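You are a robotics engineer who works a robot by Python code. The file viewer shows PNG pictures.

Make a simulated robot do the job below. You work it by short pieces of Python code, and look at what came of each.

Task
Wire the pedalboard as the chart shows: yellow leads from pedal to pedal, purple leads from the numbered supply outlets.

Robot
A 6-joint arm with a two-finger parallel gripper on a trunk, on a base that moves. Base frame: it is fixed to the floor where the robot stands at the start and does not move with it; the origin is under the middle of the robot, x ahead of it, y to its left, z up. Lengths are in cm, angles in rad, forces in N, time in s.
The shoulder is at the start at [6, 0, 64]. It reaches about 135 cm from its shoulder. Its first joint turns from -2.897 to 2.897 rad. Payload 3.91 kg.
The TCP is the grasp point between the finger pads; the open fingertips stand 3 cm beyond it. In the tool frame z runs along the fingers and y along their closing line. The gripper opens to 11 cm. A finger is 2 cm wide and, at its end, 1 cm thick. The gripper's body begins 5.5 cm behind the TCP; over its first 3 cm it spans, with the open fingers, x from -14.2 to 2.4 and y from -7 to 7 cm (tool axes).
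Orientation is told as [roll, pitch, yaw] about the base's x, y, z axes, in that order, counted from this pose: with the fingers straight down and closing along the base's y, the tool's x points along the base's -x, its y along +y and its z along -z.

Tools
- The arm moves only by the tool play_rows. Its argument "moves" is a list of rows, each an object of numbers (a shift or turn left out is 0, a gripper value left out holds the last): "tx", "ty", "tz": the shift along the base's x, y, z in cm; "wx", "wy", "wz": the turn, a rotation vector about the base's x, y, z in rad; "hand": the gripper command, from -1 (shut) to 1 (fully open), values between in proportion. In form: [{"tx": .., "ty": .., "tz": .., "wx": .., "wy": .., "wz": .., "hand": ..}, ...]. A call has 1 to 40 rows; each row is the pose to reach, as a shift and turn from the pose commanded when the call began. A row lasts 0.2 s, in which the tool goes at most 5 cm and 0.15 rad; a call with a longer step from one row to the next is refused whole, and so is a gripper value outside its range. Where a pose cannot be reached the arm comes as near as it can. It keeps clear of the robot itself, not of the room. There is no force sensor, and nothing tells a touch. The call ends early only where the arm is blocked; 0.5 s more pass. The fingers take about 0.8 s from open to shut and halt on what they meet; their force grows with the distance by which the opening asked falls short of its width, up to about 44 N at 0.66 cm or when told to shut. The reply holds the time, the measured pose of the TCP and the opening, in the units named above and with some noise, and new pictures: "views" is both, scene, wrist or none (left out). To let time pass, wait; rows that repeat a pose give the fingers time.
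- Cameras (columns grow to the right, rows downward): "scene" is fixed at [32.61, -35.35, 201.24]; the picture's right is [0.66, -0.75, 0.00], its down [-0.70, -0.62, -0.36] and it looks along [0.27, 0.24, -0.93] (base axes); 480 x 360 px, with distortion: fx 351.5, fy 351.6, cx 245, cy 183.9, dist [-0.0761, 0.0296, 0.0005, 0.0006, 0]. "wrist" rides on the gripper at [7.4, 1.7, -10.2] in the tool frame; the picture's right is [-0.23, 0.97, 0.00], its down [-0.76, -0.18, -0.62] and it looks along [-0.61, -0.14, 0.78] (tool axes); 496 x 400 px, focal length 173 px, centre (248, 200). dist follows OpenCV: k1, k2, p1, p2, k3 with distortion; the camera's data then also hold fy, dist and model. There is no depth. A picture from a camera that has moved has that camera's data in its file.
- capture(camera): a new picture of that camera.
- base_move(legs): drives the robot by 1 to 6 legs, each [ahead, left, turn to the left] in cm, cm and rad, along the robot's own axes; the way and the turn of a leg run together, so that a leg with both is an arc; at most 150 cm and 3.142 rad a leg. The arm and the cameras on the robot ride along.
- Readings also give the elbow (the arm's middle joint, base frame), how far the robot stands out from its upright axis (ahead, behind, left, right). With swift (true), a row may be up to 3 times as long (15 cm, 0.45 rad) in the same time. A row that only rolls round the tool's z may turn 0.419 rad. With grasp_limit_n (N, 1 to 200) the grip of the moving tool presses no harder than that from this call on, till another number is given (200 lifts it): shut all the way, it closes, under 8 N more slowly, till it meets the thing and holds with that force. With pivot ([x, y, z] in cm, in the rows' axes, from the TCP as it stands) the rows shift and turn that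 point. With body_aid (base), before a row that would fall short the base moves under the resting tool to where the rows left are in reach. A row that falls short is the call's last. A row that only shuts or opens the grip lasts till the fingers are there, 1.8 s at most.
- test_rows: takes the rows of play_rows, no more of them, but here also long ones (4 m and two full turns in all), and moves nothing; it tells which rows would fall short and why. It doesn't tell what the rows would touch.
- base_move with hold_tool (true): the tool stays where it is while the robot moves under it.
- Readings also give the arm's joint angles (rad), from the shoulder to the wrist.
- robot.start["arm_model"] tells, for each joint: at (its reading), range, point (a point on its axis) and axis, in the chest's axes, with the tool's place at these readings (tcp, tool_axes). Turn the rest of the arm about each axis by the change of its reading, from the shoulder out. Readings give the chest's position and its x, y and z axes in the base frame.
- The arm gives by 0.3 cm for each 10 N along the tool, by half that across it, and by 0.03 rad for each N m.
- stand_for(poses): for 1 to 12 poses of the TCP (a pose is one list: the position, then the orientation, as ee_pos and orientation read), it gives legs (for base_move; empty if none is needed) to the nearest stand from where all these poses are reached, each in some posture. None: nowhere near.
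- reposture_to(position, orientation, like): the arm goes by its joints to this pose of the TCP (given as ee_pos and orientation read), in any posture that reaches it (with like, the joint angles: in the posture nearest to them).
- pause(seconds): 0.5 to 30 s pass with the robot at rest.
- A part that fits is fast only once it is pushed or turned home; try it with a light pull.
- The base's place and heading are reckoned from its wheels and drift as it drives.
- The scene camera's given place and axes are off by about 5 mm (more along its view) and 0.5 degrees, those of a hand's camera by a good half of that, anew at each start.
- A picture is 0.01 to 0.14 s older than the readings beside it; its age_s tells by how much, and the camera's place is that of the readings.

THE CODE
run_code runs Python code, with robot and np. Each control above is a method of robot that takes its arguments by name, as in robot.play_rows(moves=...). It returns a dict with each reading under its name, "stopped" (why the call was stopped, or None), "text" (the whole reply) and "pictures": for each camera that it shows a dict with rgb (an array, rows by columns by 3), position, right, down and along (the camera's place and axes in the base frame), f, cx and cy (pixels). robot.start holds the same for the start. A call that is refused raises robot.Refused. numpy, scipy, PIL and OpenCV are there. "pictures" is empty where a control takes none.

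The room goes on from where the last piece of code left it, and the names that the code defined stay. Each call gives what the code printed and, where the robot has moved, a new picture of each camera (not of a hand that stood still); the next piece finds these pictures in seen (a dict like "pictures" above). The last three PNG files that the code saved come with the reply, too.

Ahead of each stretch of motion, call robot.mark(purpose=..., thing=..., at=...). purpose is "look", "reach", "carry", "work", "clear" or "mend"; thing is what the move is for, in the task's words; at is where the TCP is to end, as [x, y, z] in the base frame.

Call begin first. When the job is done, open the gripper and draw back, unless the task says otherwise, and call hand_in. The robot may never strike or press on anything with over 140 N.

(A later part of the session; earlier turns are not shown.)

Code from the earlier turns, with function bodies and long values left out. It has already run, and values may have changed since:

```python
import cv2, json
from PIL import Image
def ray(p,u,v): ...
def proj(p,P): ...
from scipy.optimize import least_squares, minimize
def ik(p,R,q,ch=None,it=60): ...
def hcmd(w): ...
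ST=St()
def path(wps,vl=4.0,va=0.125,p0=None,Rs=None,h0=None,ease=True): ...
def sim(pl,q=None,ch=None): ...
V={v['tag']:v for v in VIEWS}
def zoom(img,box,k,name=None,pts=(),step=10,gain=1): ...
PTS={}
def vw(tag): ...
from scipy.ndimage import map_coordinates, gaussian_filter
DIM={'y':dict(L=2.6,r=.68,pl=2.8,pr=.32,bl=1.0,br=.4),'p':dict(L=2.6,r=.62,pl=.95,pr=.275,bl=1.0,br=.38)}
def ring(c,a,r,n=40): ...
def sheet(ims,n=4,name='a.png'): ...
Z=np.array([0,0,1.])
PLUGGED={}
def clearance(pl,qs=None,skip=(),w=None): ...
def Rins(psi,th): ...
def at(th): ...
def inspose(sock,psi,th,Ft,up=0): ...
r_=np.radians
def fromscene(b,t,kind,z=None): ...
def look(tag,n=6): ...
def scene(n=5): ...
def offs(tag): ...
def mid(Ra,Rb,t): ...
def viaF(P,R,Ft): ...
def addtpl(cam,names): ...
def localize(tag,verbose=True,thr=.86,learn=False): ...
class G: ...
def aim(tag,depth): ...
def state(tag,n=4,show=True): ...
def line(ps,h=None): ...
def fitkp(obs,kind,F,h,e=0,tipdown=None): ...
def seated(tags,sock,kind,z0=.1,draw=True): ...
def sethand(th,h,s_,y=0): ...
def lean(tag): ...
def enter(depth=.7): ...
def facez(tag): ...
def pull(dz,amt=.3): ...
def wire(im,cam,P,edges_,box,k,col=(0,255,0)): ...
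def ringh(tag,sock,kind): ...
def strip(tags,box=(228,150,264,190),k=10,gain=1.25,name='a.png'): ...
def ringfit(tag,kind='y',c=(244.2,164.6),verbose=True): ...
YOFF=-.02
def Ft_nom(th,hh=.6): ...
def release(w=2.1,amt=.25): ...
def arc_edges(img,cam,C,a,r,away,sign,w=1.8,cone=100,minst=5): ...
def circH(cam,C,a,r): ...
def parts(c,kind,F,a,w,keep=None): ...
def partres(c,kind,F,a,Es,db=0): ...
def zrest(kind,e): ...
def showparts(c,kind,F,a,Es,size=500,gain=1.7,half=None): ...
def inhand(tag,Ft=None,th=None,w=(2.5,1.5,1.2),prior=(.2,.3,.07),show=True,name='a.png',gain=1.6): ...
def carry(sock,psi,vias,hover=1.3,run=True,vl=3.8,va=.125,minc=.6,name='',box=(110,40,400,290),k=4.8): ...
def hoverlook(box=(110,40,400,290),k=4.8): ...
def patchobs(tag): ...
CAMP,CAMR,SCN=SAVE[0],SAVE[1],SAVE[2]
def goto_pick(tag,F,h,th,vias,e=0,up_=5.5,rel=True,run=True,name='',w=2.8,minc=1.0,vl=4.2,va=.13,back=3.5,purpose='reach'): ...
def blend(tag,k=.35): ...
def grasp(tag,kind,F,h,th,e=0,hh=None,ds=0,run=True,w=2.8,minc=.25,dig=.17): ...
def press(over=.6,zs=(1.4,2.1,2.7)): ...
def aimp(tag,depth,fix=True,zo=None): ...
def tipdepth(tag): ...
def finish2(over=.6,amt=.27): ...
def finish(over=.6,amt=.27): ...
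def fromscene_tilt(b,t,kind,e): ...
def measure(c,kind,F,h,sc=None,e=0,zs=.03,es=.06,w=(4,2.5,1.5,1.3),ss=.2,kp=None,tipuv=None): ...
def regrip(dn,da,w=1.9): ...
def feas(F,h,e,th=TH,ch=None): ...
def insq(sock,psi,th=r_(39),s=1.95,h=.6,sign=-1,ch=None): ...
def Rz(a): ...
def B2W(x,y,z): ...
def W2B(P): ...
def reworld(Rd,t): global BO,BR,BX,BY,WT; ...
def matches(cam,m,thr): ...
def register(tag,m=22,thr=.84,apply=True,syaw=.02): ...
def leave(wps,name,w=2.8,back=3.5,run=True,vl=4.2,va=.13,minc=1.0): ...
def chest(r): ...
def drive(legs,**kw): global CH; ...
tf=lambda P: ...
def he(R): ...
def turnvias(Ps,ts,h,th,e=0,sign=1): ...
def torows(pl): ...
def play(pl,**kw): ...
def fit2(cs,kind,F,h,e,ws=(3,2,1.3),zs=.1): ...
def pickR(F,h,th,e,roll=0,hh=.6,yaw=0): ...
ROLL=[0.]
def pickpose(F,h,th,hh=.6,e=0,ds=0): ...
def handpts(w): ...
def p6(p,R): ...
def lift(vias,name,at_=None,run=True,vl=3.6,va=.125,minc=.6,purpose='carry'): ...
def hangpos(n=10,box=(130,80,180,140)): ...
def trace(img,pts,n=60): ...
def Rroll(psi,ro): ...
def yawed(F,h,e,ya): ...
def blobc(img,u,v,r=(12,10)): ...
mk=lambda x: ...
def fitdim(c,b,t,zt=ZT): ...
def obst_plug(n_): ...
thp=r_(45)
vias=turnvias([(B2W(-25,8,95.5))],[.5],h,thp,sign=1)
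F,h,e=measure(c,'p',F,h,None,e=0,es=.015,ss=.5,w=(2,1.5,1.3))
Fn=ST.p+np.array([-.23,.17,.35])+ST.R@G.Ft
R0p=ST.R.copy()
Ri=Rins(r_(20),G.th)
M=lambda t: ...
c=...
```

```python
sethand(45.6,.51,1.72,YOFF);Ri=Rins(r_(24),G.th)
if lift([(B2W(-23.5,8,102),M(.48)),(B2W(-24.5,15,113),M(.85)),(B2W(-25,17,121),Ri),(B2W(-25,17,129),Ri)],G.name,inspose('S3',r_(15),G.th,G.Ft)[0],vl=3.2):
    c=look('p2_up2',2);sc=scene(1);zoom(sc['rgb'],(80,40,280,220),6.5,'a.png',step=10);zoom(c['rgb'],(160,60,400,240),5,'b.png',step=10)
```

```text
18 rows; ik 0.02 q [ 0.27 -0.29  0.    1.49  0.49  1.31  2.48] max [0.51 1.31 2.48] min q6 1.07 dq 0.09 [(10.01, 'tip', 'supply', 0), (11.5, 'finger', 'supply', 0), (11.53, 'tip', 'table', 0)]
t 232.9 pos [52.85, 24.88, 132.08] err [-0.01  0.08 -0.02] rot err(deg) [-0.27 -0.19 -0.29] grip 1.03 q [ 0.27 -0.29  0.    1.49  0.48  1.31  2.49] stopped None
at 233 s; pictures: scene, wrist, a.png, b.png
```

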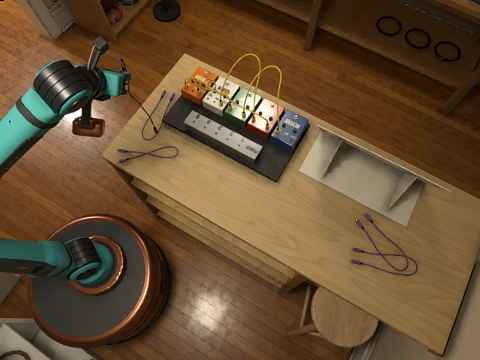

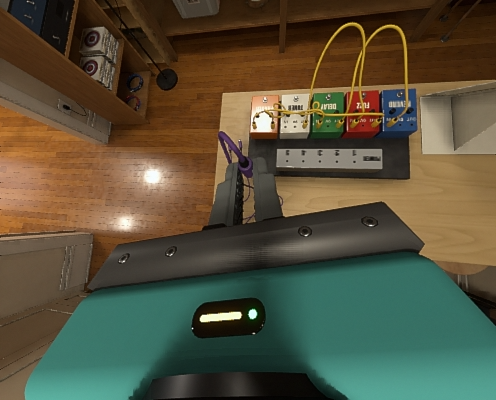

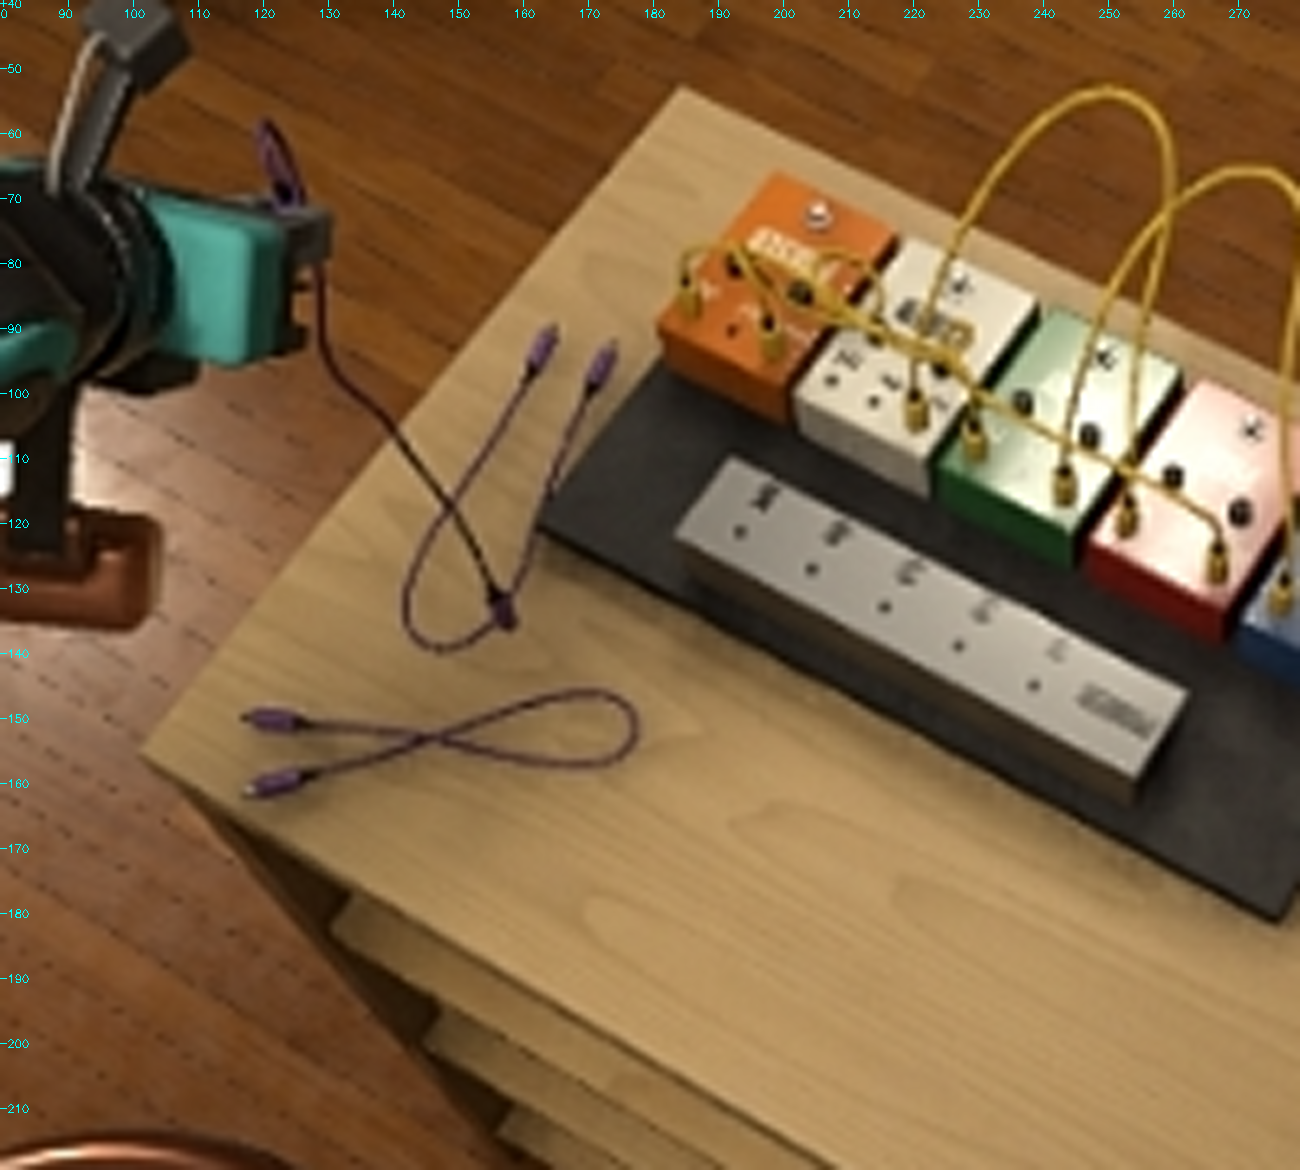

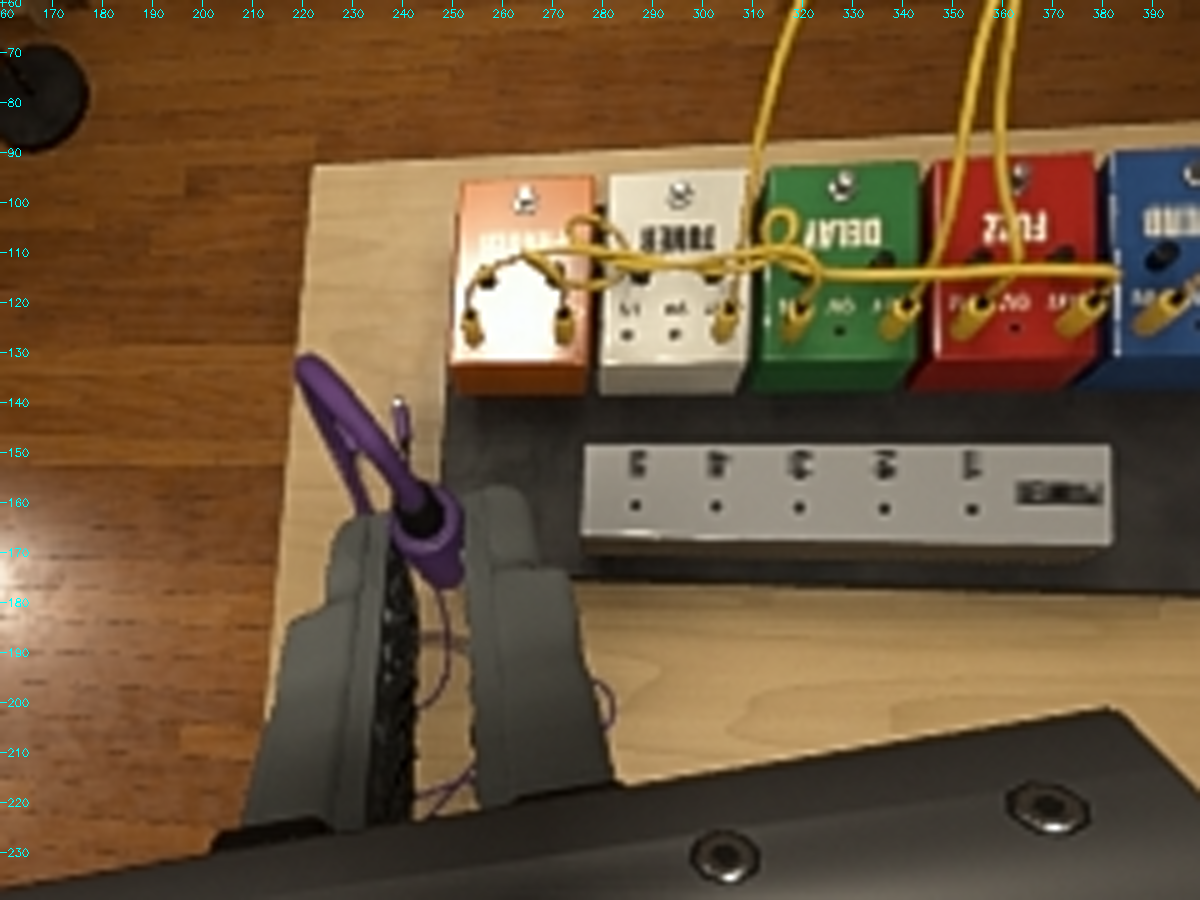

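```python
o,d=ray(SCN,157,134);print([(z,W2B(o+d*(z-o[2])/d[2]).round(1)) for z in(86,88,90,92)])
G.sock='S3';psi=r_(10);G.psi=psi;ph,Rh=inspose('S3',psi,G.th,G.Ft,DIM['p']['pl']+1.2);ph=ph-np.array([-.22,.05,.08])
Fa,Fb=ST.p+ST.R@G.Ft,B2W(-30,-16,130);R1=Rins(r_(10),G.th);R0_=ST.R.copy()
pl=[(*viaF(Fa+(Fb-Fa)*t+Z*min(1.5,t*6)*(1-t),mid(R0_,R1,t),G.Ft),-1.) for t in np.arange(1,13)/12]
pl+=path([viaF(P,R1,G.Ft) for P in(B2W(-29.5,-15.5,126),B2W(-24,-7,119),B2W(-17,0,108),B2W(-12.5,2,98))]+[(ph,Rh)],p0=pl[-1][0],Rs=R1,vl=3.4)
qs,es=sim(pl);print(len(pl),es.max(),qs.min(0),qs.max(0),clearance(pl,qs,w=1.3)[:4],clearance([(*inspose('S3',psi,G.th,G.Ft),hcmd(2))])[:4]);t=robot.test_rows(moves=torows(pl))['text'];print(t)
if 'every row' in t and len(pl)<=40:
    robot.mark(purpose='carry',thing=G.name,at=inspose('S3',psi,G.th,G.Ft)[0].tolist());play(pl);hoverlook((110,60,320,240),6.3)
```

```text
[(86, array([-20.2,  23. ,  86. ])), (88, array([-20.9,  22. ,  88. ])), (90, array([-21.5,  20.9,  90. ])), (92, array([-22.2,  19.8,  92. ]))]
27 0.0002781550903212253 [ 0.33 -0.28  0.    1.22  0.51  0.63  2.18] [ 0.84 -0.02  0.    1.96  0.66  1.47  2.45] [(2.38, 'tip', 'supply', 26), (4.08, 'finger', 'supply', 26), (5.68, 'housing', 'table', 26), (7.38, 'tip', 'board', 26)] [(0.31, 'tip', 'supply', 0), (2.08, 'finger', 'supply', 0), (3.61, 'housing', 'table', 0), (5.31, 'tip', 'board', 0)]
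every row is in reach
t 242.6 pos [69.12, 13.35, 96.44] err [-0.27  0.1  -0.07] rot err(deg) [-0.38 -0.13 -0.23] grip 1.03 q [ 0.34 -0.08  0.    1.97  0.63  0.62  2.23] stopped None
loc S3_i 19 pts, median err 0.23 corr [-0.01  0.05 -0.02] [-0.04 -0.04  0.01] actual-cmd [-0.26  0.12 -0.03] [-0.36 -0.14 -0.22]
S3_i in hand: theta 45.9 h 0.5 s 1.701 tip [-1.25 -0.02  4.49] [53, 22, 17]
at 243 s; pictures: scene, wrist, a.png, b.png, c.png
```

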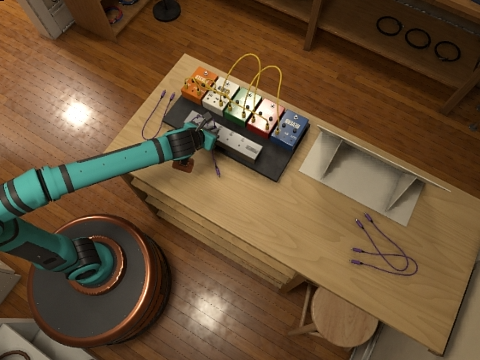

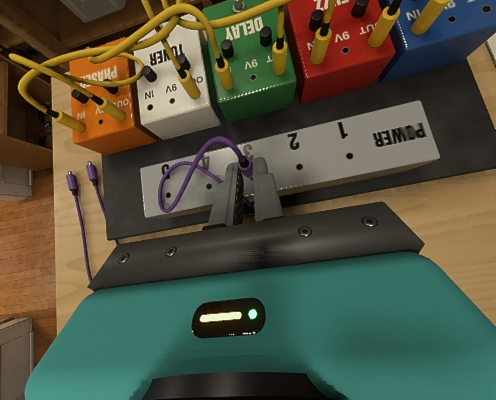

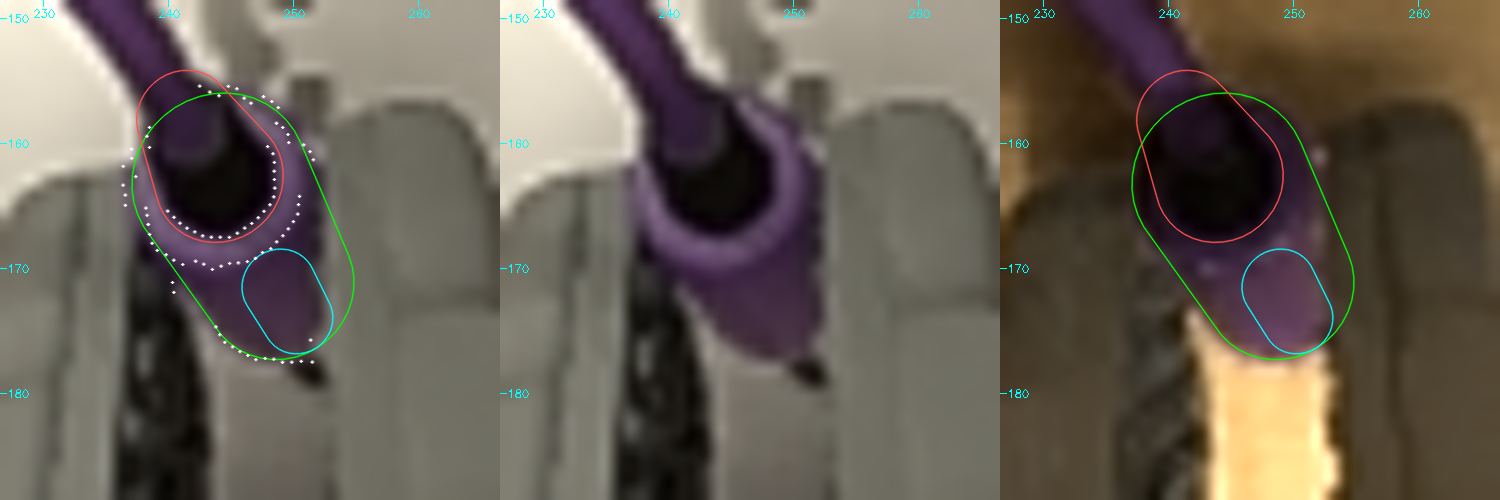

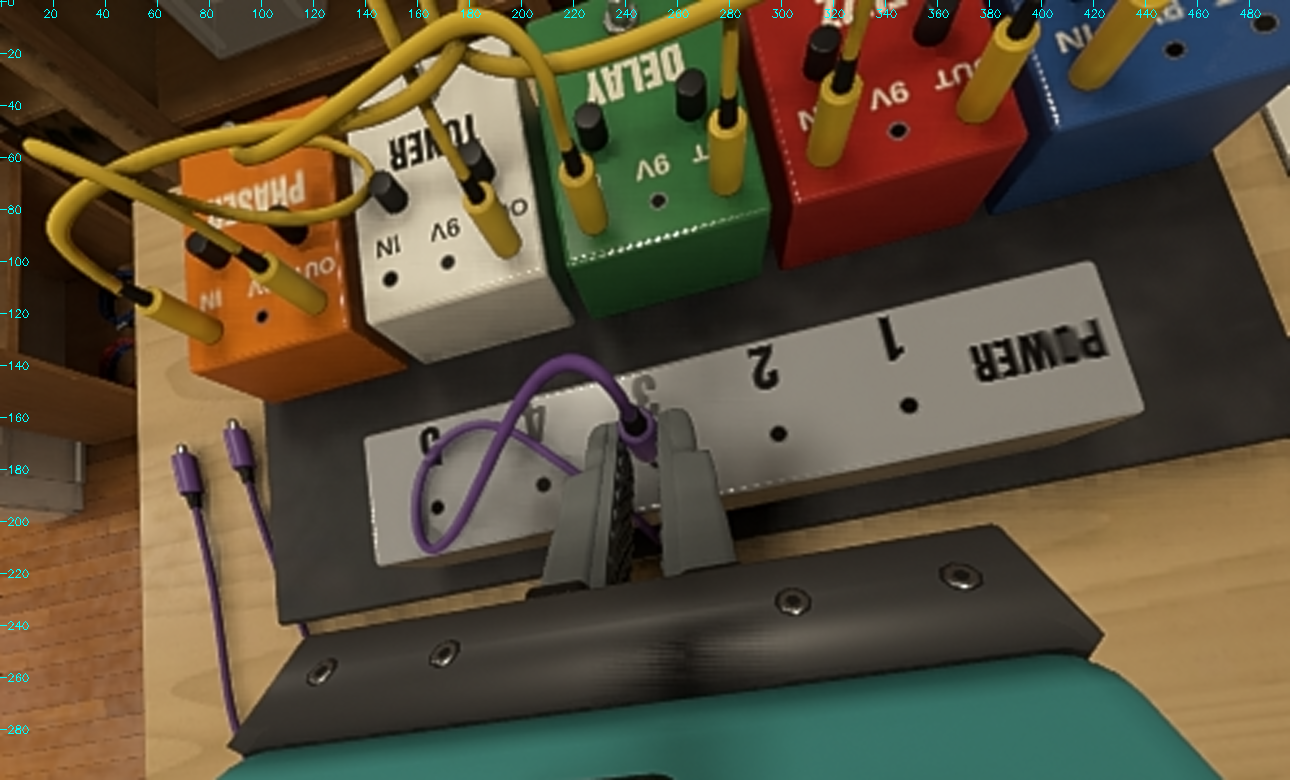

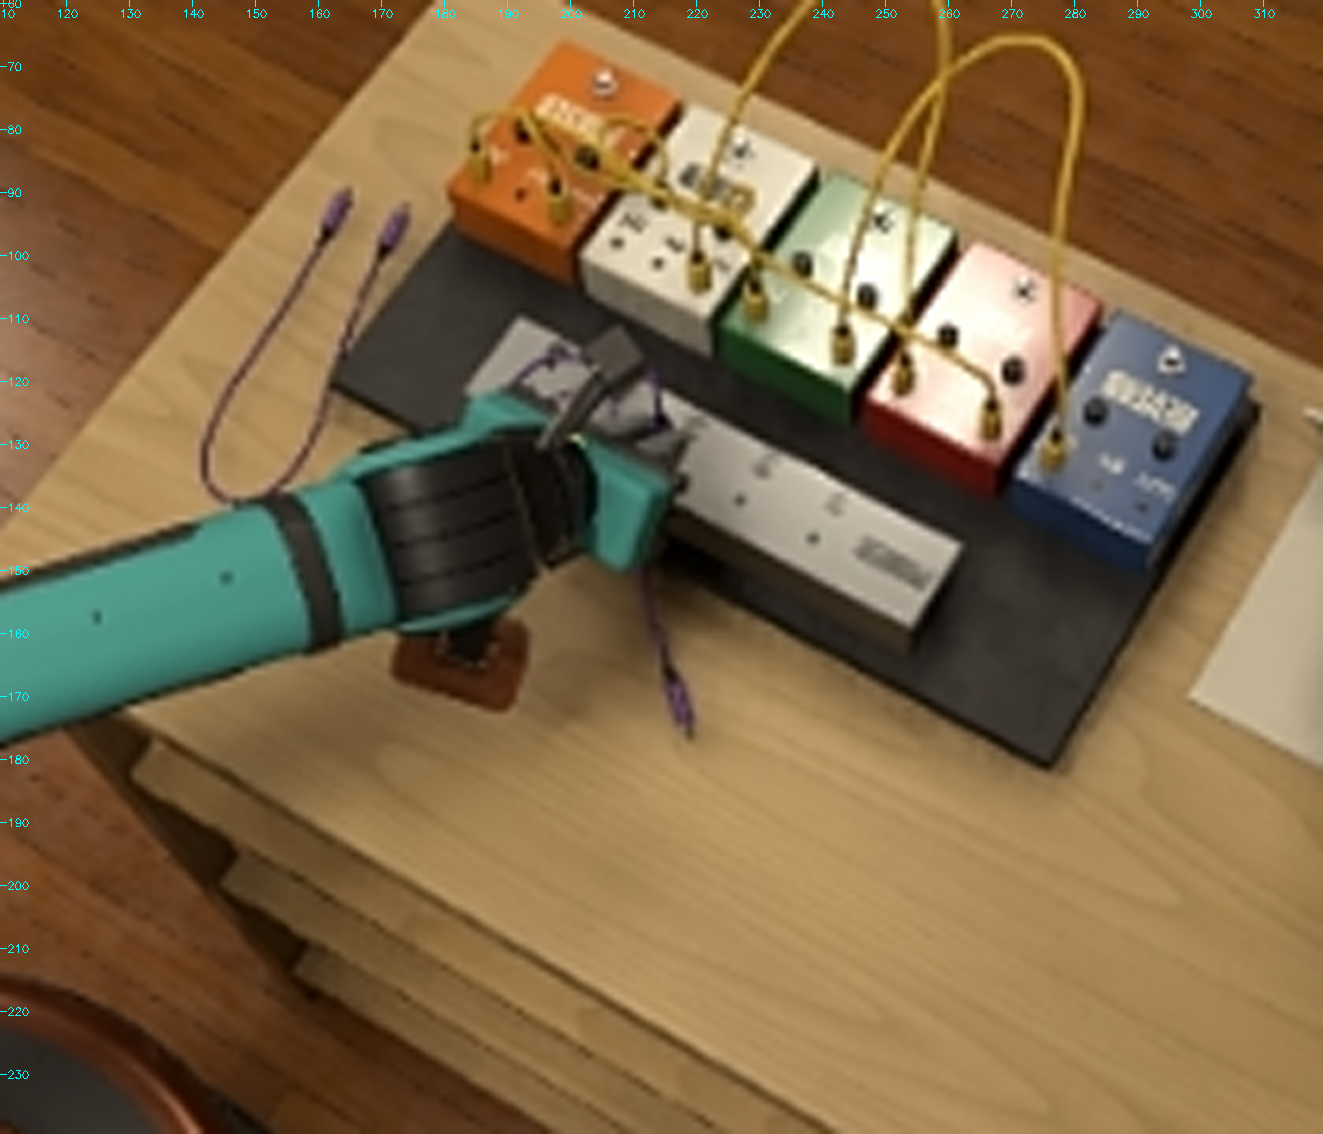

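```python
ims=[]
for s_ in('PhI','PhO','TuO','DeI','DeO','FuI','FuO','ReI'): ims.append(cv2.resize(seated(['S3_i'],s_,'y')[0],(360,360)))
sheet(ims,4,'b.png')
sethand(45.8,.505,1.71,YOFF)
def enter(depth=.7):
    robot.mark(purpose='work',thing=G.name,at=aimp(G.htag,DIM[G.kind]['pl'])[0].tolist())
    p,R=V[G.htag]['tp'];print('tip-socket at hover',p+R@(G.Ft+at(G.th)*DIM[G.kind]['pl'])-PTS[G.sock])
    play([aimp(G.htag,z) for z in(-.8,-.4,-.12,depth/2-.05,depth)])
    c=state(G.sock+'_j');dz=offs(G.sock+'_j')[0][2]-.12;print('held back by',dz.round(2));return dz
enter(.5);strip(['S3_i','S3_j'],box=(226,148,266,192))
```

```text
PhI face over top 0.03 rear over top 2.52
PhO face over top -0.06 rear over top 2.68
TuO face over top -0.03 rear over top 2.52
DeI face over top -0.05 rear over top 2.51
DeO face over top 0.0 rear over top 2.54
FuI face over top 0.06 rear over top 2.65
FuO face over top 0.03 rear over top 2.79
ReI face over top 0.05 rear over top 2.65
tip-socket at hover [-0.03  0.03  1.1 ]
t 244.8 pos [69.14, 13.18, 94.97] err [-0.28 -0.    0.22] rot err(deg) [-0.34 -0.47 -0.04] grip 1.03 q [ 0.34 -0.07  0.    1.99  0.67  0.6   2.19] stopped None
loc S3_j 17 pts, median err 0.17 corr [ 0.09  0.05 -0.04] [-0.04 -0.06 -0.09] actual-cmd [-0.25  0.1   0.28] [-0.39 -0.57 -0.21]
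S3_j tip-socket [ 0.04 -0.02 -0.33] face over top 0.62
held back by 0.16
at 245 s; pictures: scene, wrist, b.png, a.png
```

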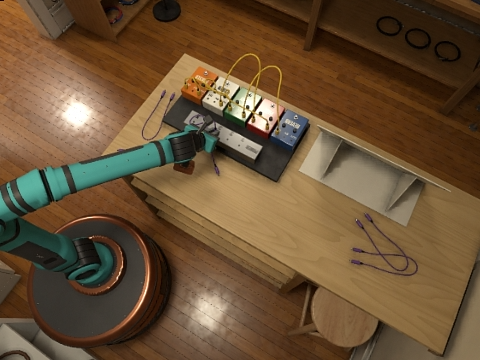

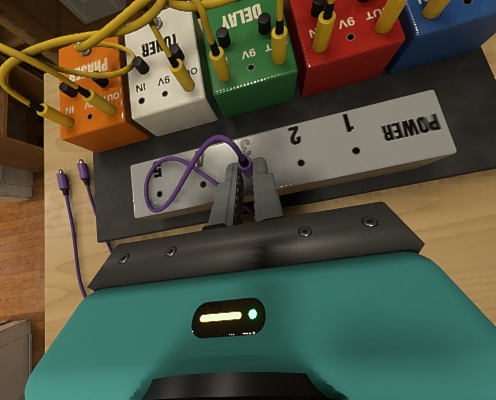

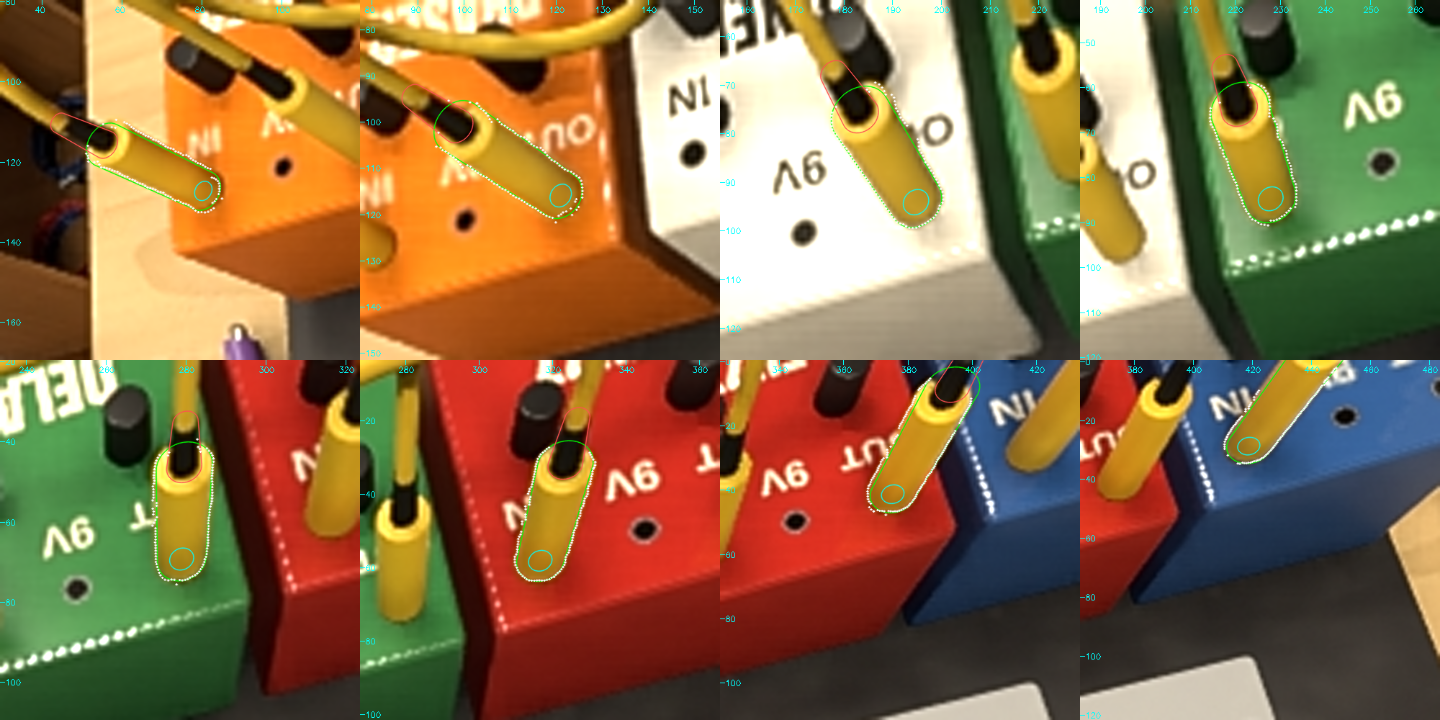

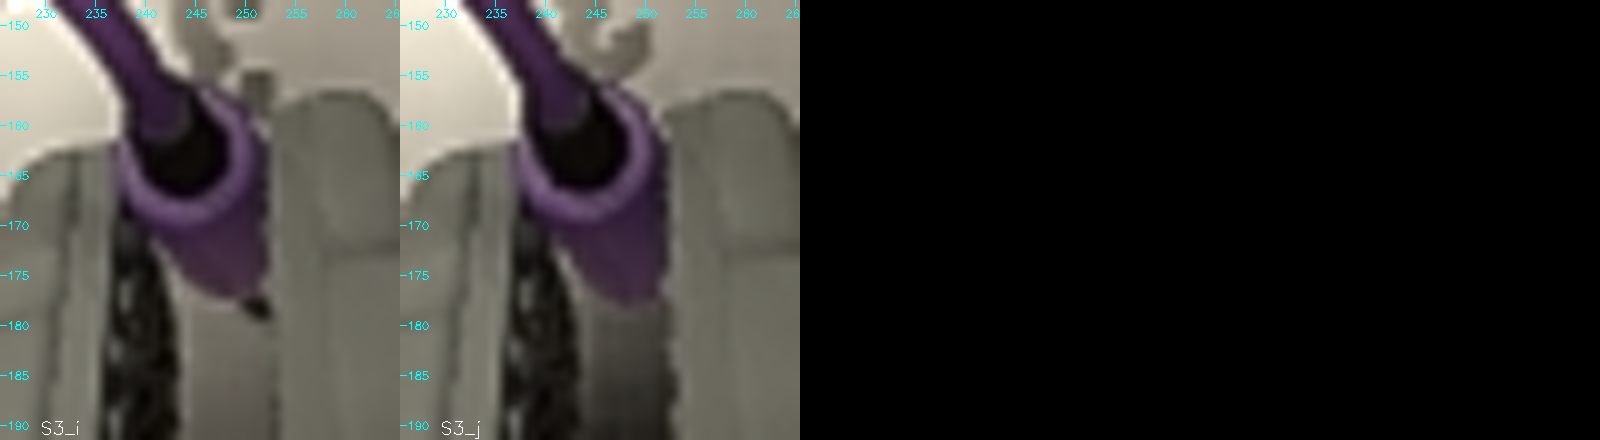

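```python
def regplug(t0,t1,box=(236,153,253,180)):
    """shift of the rear ring and of the front end between two pictures (px)"""
    out=[]
    for b in((237,156,251,170),(243,172,252,180)):
        A=V[t0]['rgb'][b[1]:b[3],b[0]:b[2]];yy,xx=np.mgrid[b[1]:b[3],b[0]:b[2]]
        f=lambda x:np.concatenate([(map_coordinates(V[t1]['rgb'][...,k],[yy+x[1],xx+x[0]],order=3)*x[2]+x[3]-A[...,k]).ravel() for k in range(3)])
        out.append(least_squares(f,[0,0,1,0],loss='soft_l1',f_scale=5).x[:2])
    return np.array(out)
print(regplug('S3_i','S3_j'))
F_,t_,_=inhand('S3_j',prior=(.1,.15,.06),w=(1.6,1.3,1.2));p,R=V['S3_j']['tp'];print(p+R@(F_+at(t_)*.95)-PTS['S3'],R@at(t_))
p,R=V['S3_i']['tp'];c=vw('S3_i');print(proj(c,PTS['S3']),proj(c,ring(PTS['S3'],Z,.3,8)).round(1).tolist())
zoom(c['rgb'],(240,150,360,190),12,'b.png',pts=proj(c,np.vstack([ring(PTS[k],Z,.3,12) for k in('S1','S2','S3')])),step=5)
```

```text
[[-0.07 -0.41]
 [ 0.   -0.  ]]
S3_j in hand: theta 47.4 h 0.488 s 1.687 tip [-1.27 -0.02  4.43] [56, 22, 16]
[-0.01 -0.03 -0.29] [-0.02 -0.01 -1.  ]
[[252.14 176.47]] [[249.3, 176.6], [250.1, 178.5], [252.1, 179.3], [254.2, 178.4], [255.0, 176.4], [254.2, 174.4], [252.2, 173.6], [250.1, 174.5]]
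at 245 s; pictures: a.png, b.png
```

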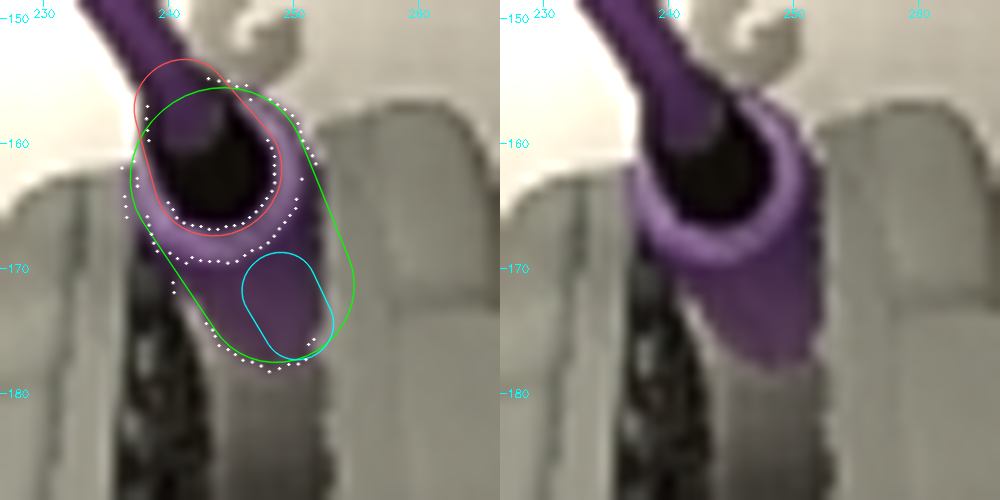

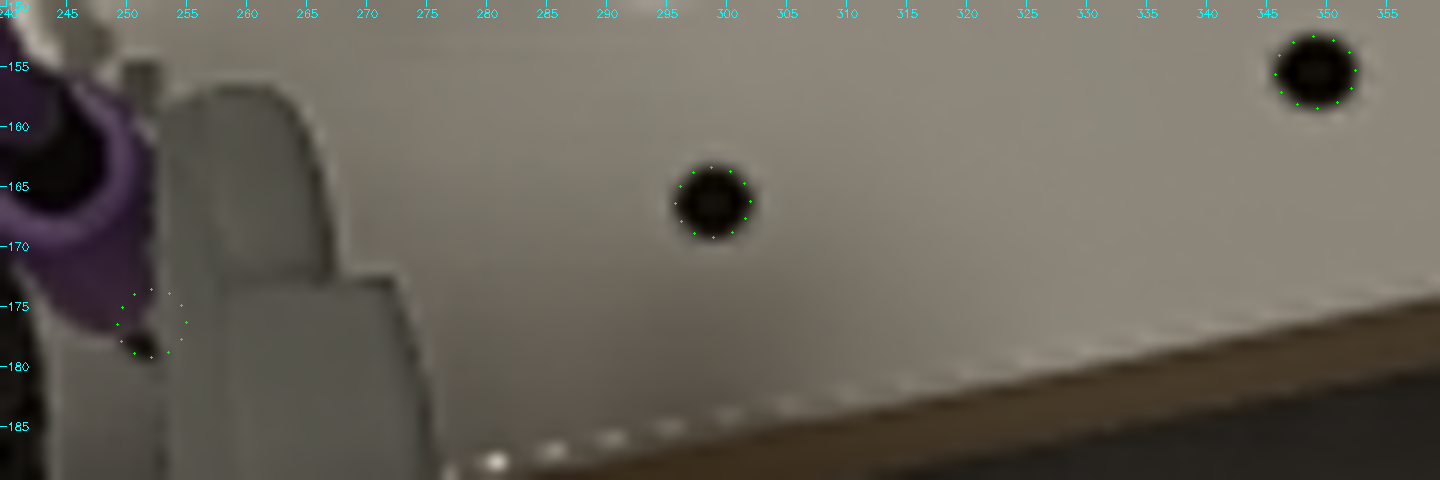

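```python
sethand(46.6,.495,1.69,YOFF)
pj=ST.p.copy();play(line([pj-Z*z for z in(.25,.5,.75,.95)]));c=state('S3_k');print('deflection',offs('S3_k')[0][2]-.12)
F_,t_,_=inhand('S3_k',prior=(.1,.2,.06),w=(1.6,1.3,1.2));print(regplug('S3_j','S3_k'));strip(['S3_i','S3_j','S3_k'],box=(226,148,266,192),name='b.png')
```

```text
t 245.9 pos [69.15, 13.08, 94.5] err [-0.27 -0.1   0.7 ] rot err(deg) [-0.45 -0.77 -0.32] grip 1.03 q [ 0.34 -0.07  0.    2.    0.69  0.59  2.17] stopped None
loc S3_k 17 pts, median err 0.15 corr [ 0.08  0.16 -0.02] [-0.03 -0.04  0.02] actual-cmd [-0.27  0.11  0.69] [-0.44 -0.8  -0.31]
S3_k tip-socket [ 0.01 -0.02 -0.82] face over top 0.13
deflection 0.5726454889287186
S3_k in hand: theta 46.6 h 0.484 s 1.656 tip [-1.23 -0.02  4.44] [49, 22, 17]
[[-0.   -0.01]
 [-0.   -0.06]]
at 246 s; pictures: scene, wrist, a.png, b.png
```

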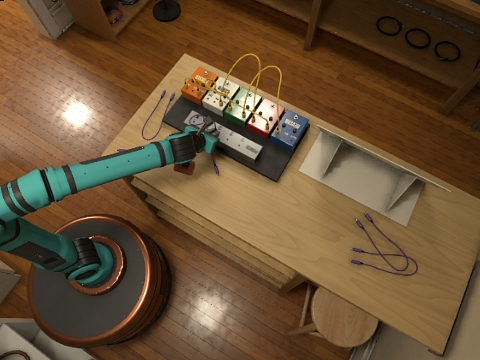

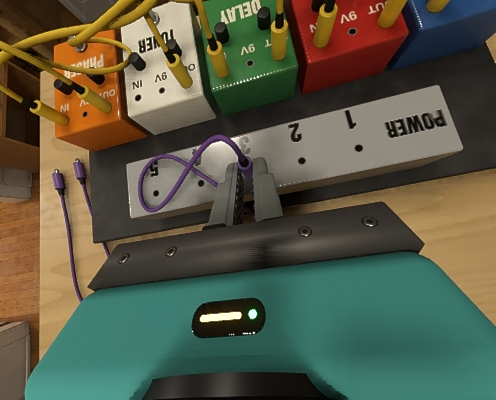

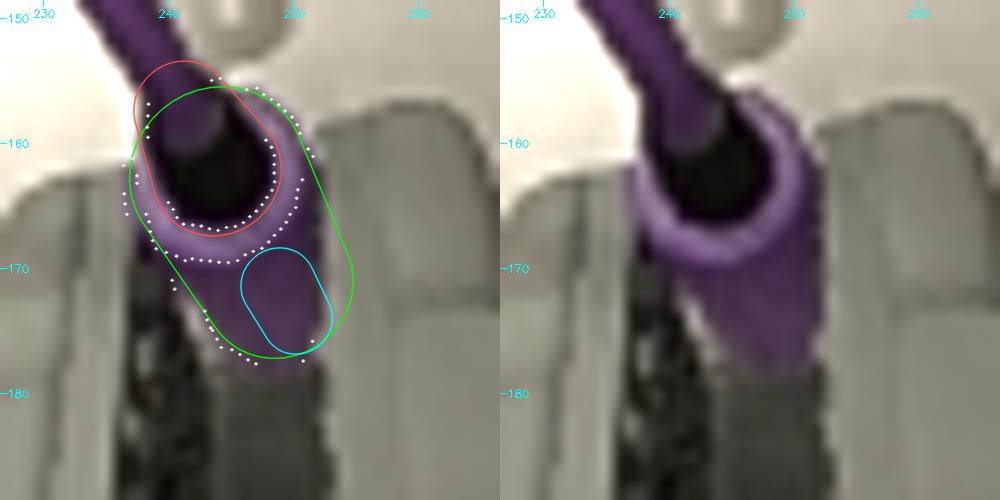

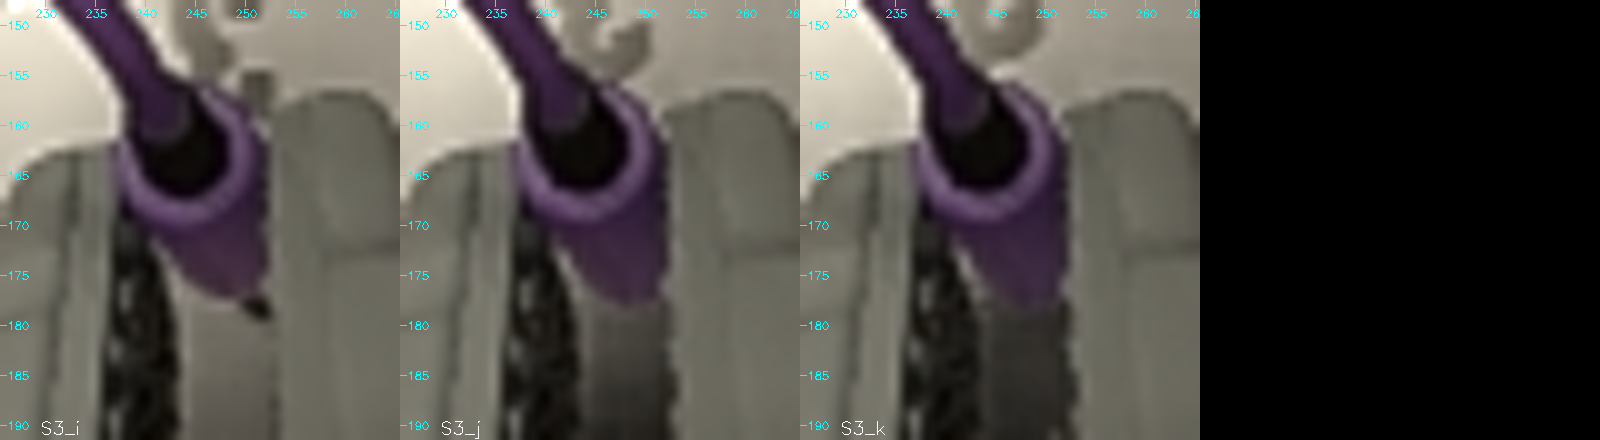

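```python
pull(.57,.24);print(regplug('S3_k','S3_m'));strip(['S3_j','S3_k','S3_m'],box=(226,148,266,192))
sc=scene(10);zoom(sc['rgb'],(180,105,260,195),12,'b.png',step=5)
```

```text
t 246.6 pos [69.25, 13.2, 94.7] err [-0.17  0.02  0.09] rot err(deg) [-0.38  0.23 -0.18] grip 1.03 q [ 0.34 -0.07  0.    1.99  0.66  0.6   2.2 ] stopped None
loc S3_m 16 pts, median err 0.17 corr [ 0.01  0.07 -0.12] [-0.03 -0.   -0.04] actual-cmd [-0.21  0.11 -0.07] [-0.47  0.14 -0.24]
S3_m tip-socket [ 0.01 -0.02 -0.81] face over top 0.14
pull: plug rose by 0.01 of 0.24
[[-0.01  0.  ]
 [-0.03  0.  ]]
at 247 s; pictures: scene, wrist, a.png, b.png
```

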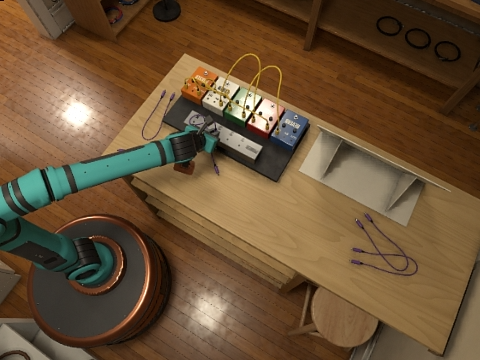

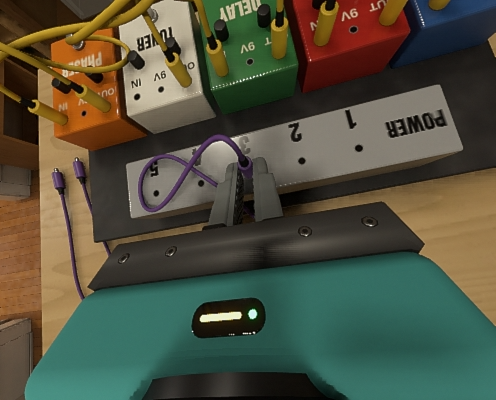

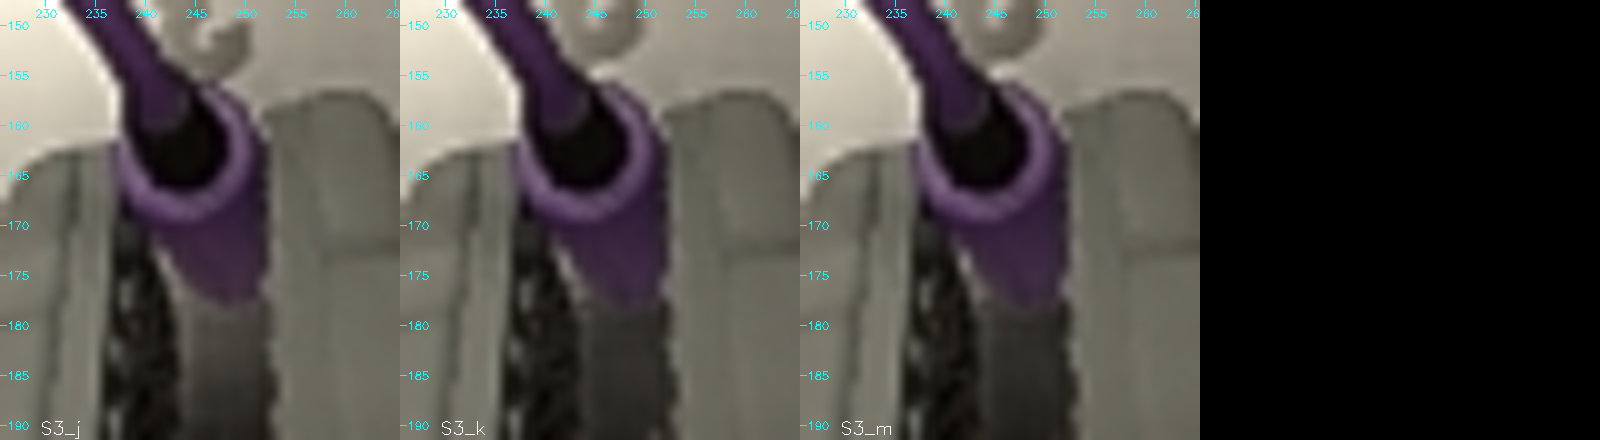

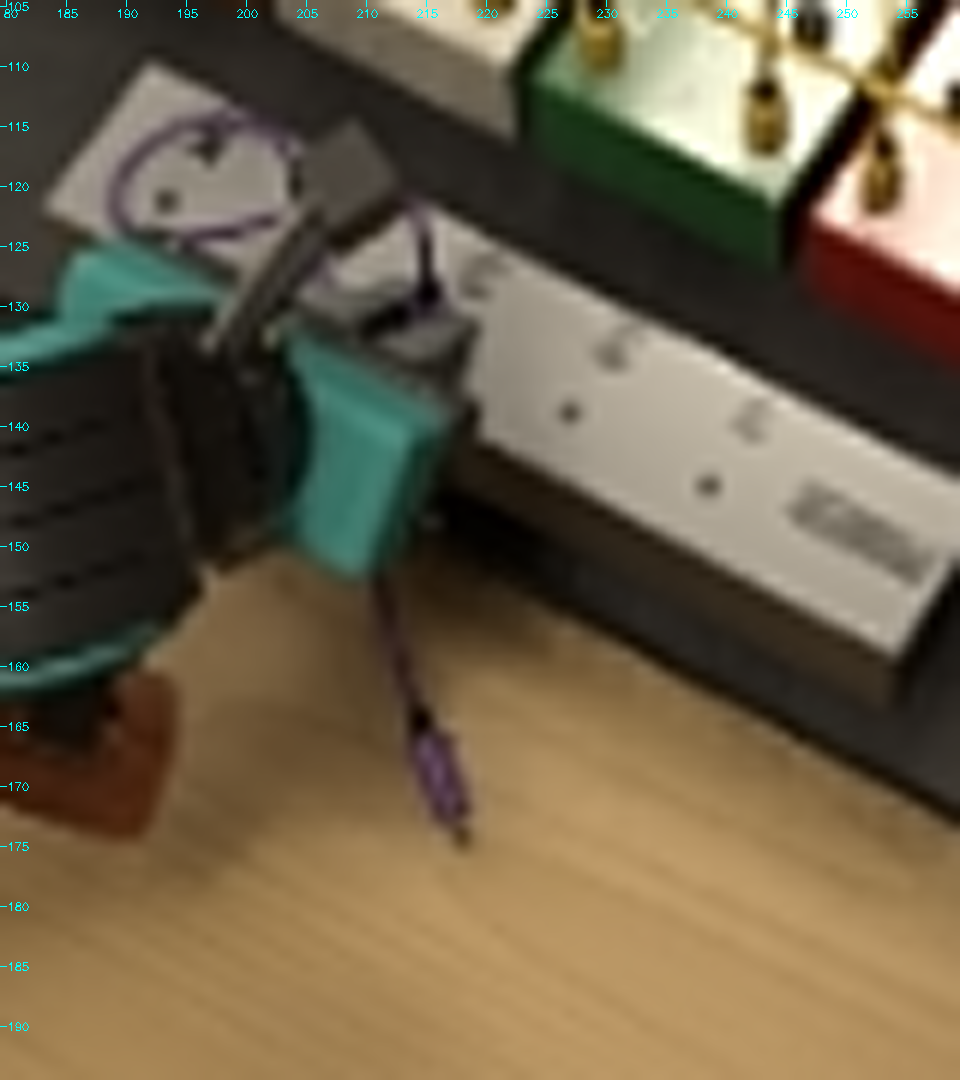

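```python
PLUGGED['S3']='p'
for ee in(0,-10,-20): F,h=fromscene_tilt((214.2,163.2),(218.1,175.1),'p',r_(ee))
for ee in(-5,-12,-20):
  e=r_(ee);F,h=fromscene_tilt((214.2,163.2),(218.1,175.1),'p',e)
  for th,ro,ya in((39,0,15),(39,8,15),(39,8,25),(39,0,35)):
        ROLL[0]=r_(ro);F2,h2=yawed(F,h,e,r_(ya));p,R=pickpose(F2,h2,r_(th),.65,e);print(ee,th,ro,ya,[c_[:3] for c_ in clearance([(p,R,hcmd(2.5))],[ik(p,R,ST.q)[0]])[:5]])
ROLL[0]=0
```

```text
e 0.0 len 4.93 of 4.47 F [62.13  4.93 85.56] heading -120.6 board [-21.85  -4.8 ]
e -10.0 len 4.65 of 4.47 F [62.08  4.86 85.56] heading -120.1 board [-21.91  -4.86]
e -20.0 len 4.51 of 4.47 F [62.07  4.83 85.53] heading -119.6 board [-21.93  -4.89]
e -5.0 len 4.77 of 4.47 F [62.1   4.89 85.56] heading -120.3 board [-21.89  -4.83]
-5 39 0 15 [(-2.28, 'camera', 'supply'), (-1.14, 'palm', 'supply'), (0.07, 'tip', 'table'), (0.17, 'palm', 'plugS3'), (1.74, 'finger', 'table')]
-5 39 8 15 [(-1.89, 'camera', 'supply'), (-0.54, 'palm', 'plugS3'), (-0.35, 'palm', 'supply'), (-0.23, 'tip', 'table'), (1.33, 'finger', 'table')]
-5 39 8 25 [(-0.23, 'tip', 'table'), (-0.21, 'palm', 'supply'), (0.46, 'camera', 'supply'), (0.95, 'palm', 'plugS3'), (1.33, 'finger', 'table')]
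-5 39 0 35 [(-0.03, 'palm', 'supply'), (0.07, 'tip', 'table'), (1.74, 'finger', 'table'), (1.85, 'palm', 'plugS3'), (2.55, 'camera', 'supply')]
e -12.0 len 4.61 of 4.47 F [62.08  4.85 85.55] heading -120.0 board [-21.92  -4.87]
-12 39 0 15 [(-1.14, 'camera', 'supply'), (-0.07, 'palm', 'supply'), (0.29, 'tip', 'table'), (0.47, 'palm', 'plugS3'), (2.16, 'finger', 'table')]
-12 39 8 15 [(-0.86, 'camera', 'supply'), (-0.01, 'tip', 'table'), (0.42, 'palm', 'plugS3'), (0.71, 'palm', 'supply'), (1.76, 'finger', 'table')]
-12 39 8 25 [(-0.01, 'tip', 'table'), (0.85, 'palm', 'supply'), (0.92, 'camera', 'supply'), (1.08, 'palm', 'plugS3'), (1.76, 'finger', 'table')]
-12 39 0 35 [(0.13, 'palm', 'supply'), (0.29, 'tip', 'table'), (1.52, 'palm', 'plugS3'), (2.16, 'finger', 'table'), (2.8, 'camera', 'supply')]
e -20.0 len 4.51 of 4.47 F [62.07  4.83 85.53] heading -119.6 board [-21.93  -4.89]
-20 39 0 15 [(0.54, 'tip', 'table'), (1.04, 'palm', 'supply'), (1.06, 'camera', 'supply'), (1.5, 'palm', 'plugS3'), (2.59, 'finger', 'table')]
-20 39 8 15 [(0.25, 'tip', 'table'), (1.36, 'camera', 'supply'), (1.86, 'palm', 'supply'), (2.04, 'palm', 'plugS3'), (2.21, 'finger', 'table')]
-20 39 8 25 [(0.25, 'tip', 'table'), (1.83, 'palm', 'plugS3'), (1.93, 'palm', 'supply'), (2.21, 'finger', 'table'), (2.47, 'camera', 'supply')]
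-20 39 0 35 [(0.54, 'tip', 'table'), (1.09, 'palm', 'supply'), (1.7, 'palm', 'plugS3'), (2.59, 'finger', 'table'), (3.41, 'finger', 'board')]
at 247 s; pictures: none, as the robot has not moved
```

```python
e=r_(-15);F,h=fromscene_tilt((214.2,163.2),(218.1,175.1),'p',e)
ROLL[0]=r_(6);F2,h2=yawed(F,h,e,r_(20));thq=r_(38.5)
c=goto_pick('p2b_h',F2,h2,thq,[(B2W(-18,0,99),.3),(B2W(-21,-1.5,97.5),.7)],e=e,up_=5,name='purple lead for TUNER 9V',w=2.6,va=.14)
if c is not None:
    localize('p2b_h',thr=.8);c=vw('p2b_h');print(offs('p2b_h'));sc=scene(10);zoom(sc['rgb'],(180,105,260,195),12,'c.png',step=5)
    zoom(c['rgb'],(150,0,496,220),3.8,'b.png',pts=proj(c,[PTS[k] for k in('S1','S2','S3','S4')]),step=10,gain=1.4)
    F,h,e=measure(c,'p',F,h,sc,e=e,zs=.05,es=.15,ss=.3)
```

```text
e -15.0 len 4.56 of 4.47 F [62.07  4.84 85.54] heading -119.9 board [-21.92  -4.88]
17 rows; ik 0.01 [0.] q [ 0.14  0.04  0.    1.86 -0.68  1.27  1.89] [ 0.15  0.06  0.    1.93 -0.7   1.19  1.94] max [0.68 1.27 2.21] dq 0.12 
 [(2.88, 'palm', 'plugS3', 12), (3.7, 'tip', 'plugS3', 0), (4.43, 'finger', 'supply', 12), (4.72, 'camera', 'supply', 12)] 
 at grasp [(0.21, 'tip', 'table', 0), (0.37, 'camera', 'supply', 0), (0.51, 'palm', 'plugS3', 0), (1.0, 'palm', 'supply', 0), (2.07, 'finger', 'table', 0)]
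t 250.8 pos [62.98, 8.17, 93.27] err [-0.21  0.08  0.  ] rot err(deg) [-0.15 -0.32  0.28] grip 2.54 q [ 0.14  0.03  0.    1.87 -0.68  1.26  1.89] stopped None
localize: too few []
(array([-0.24,  0.07,  0.06]), array([-0.  , -0.  ,  0.01]))
fit F [61.99  4.65 85.52] heading -120.8 elev -19.4 over rest 0.0 along shift 0.2 [70, 10, 14] []
at 251 s; pictures: scene, wrist, c.png, b.png, a.png
```

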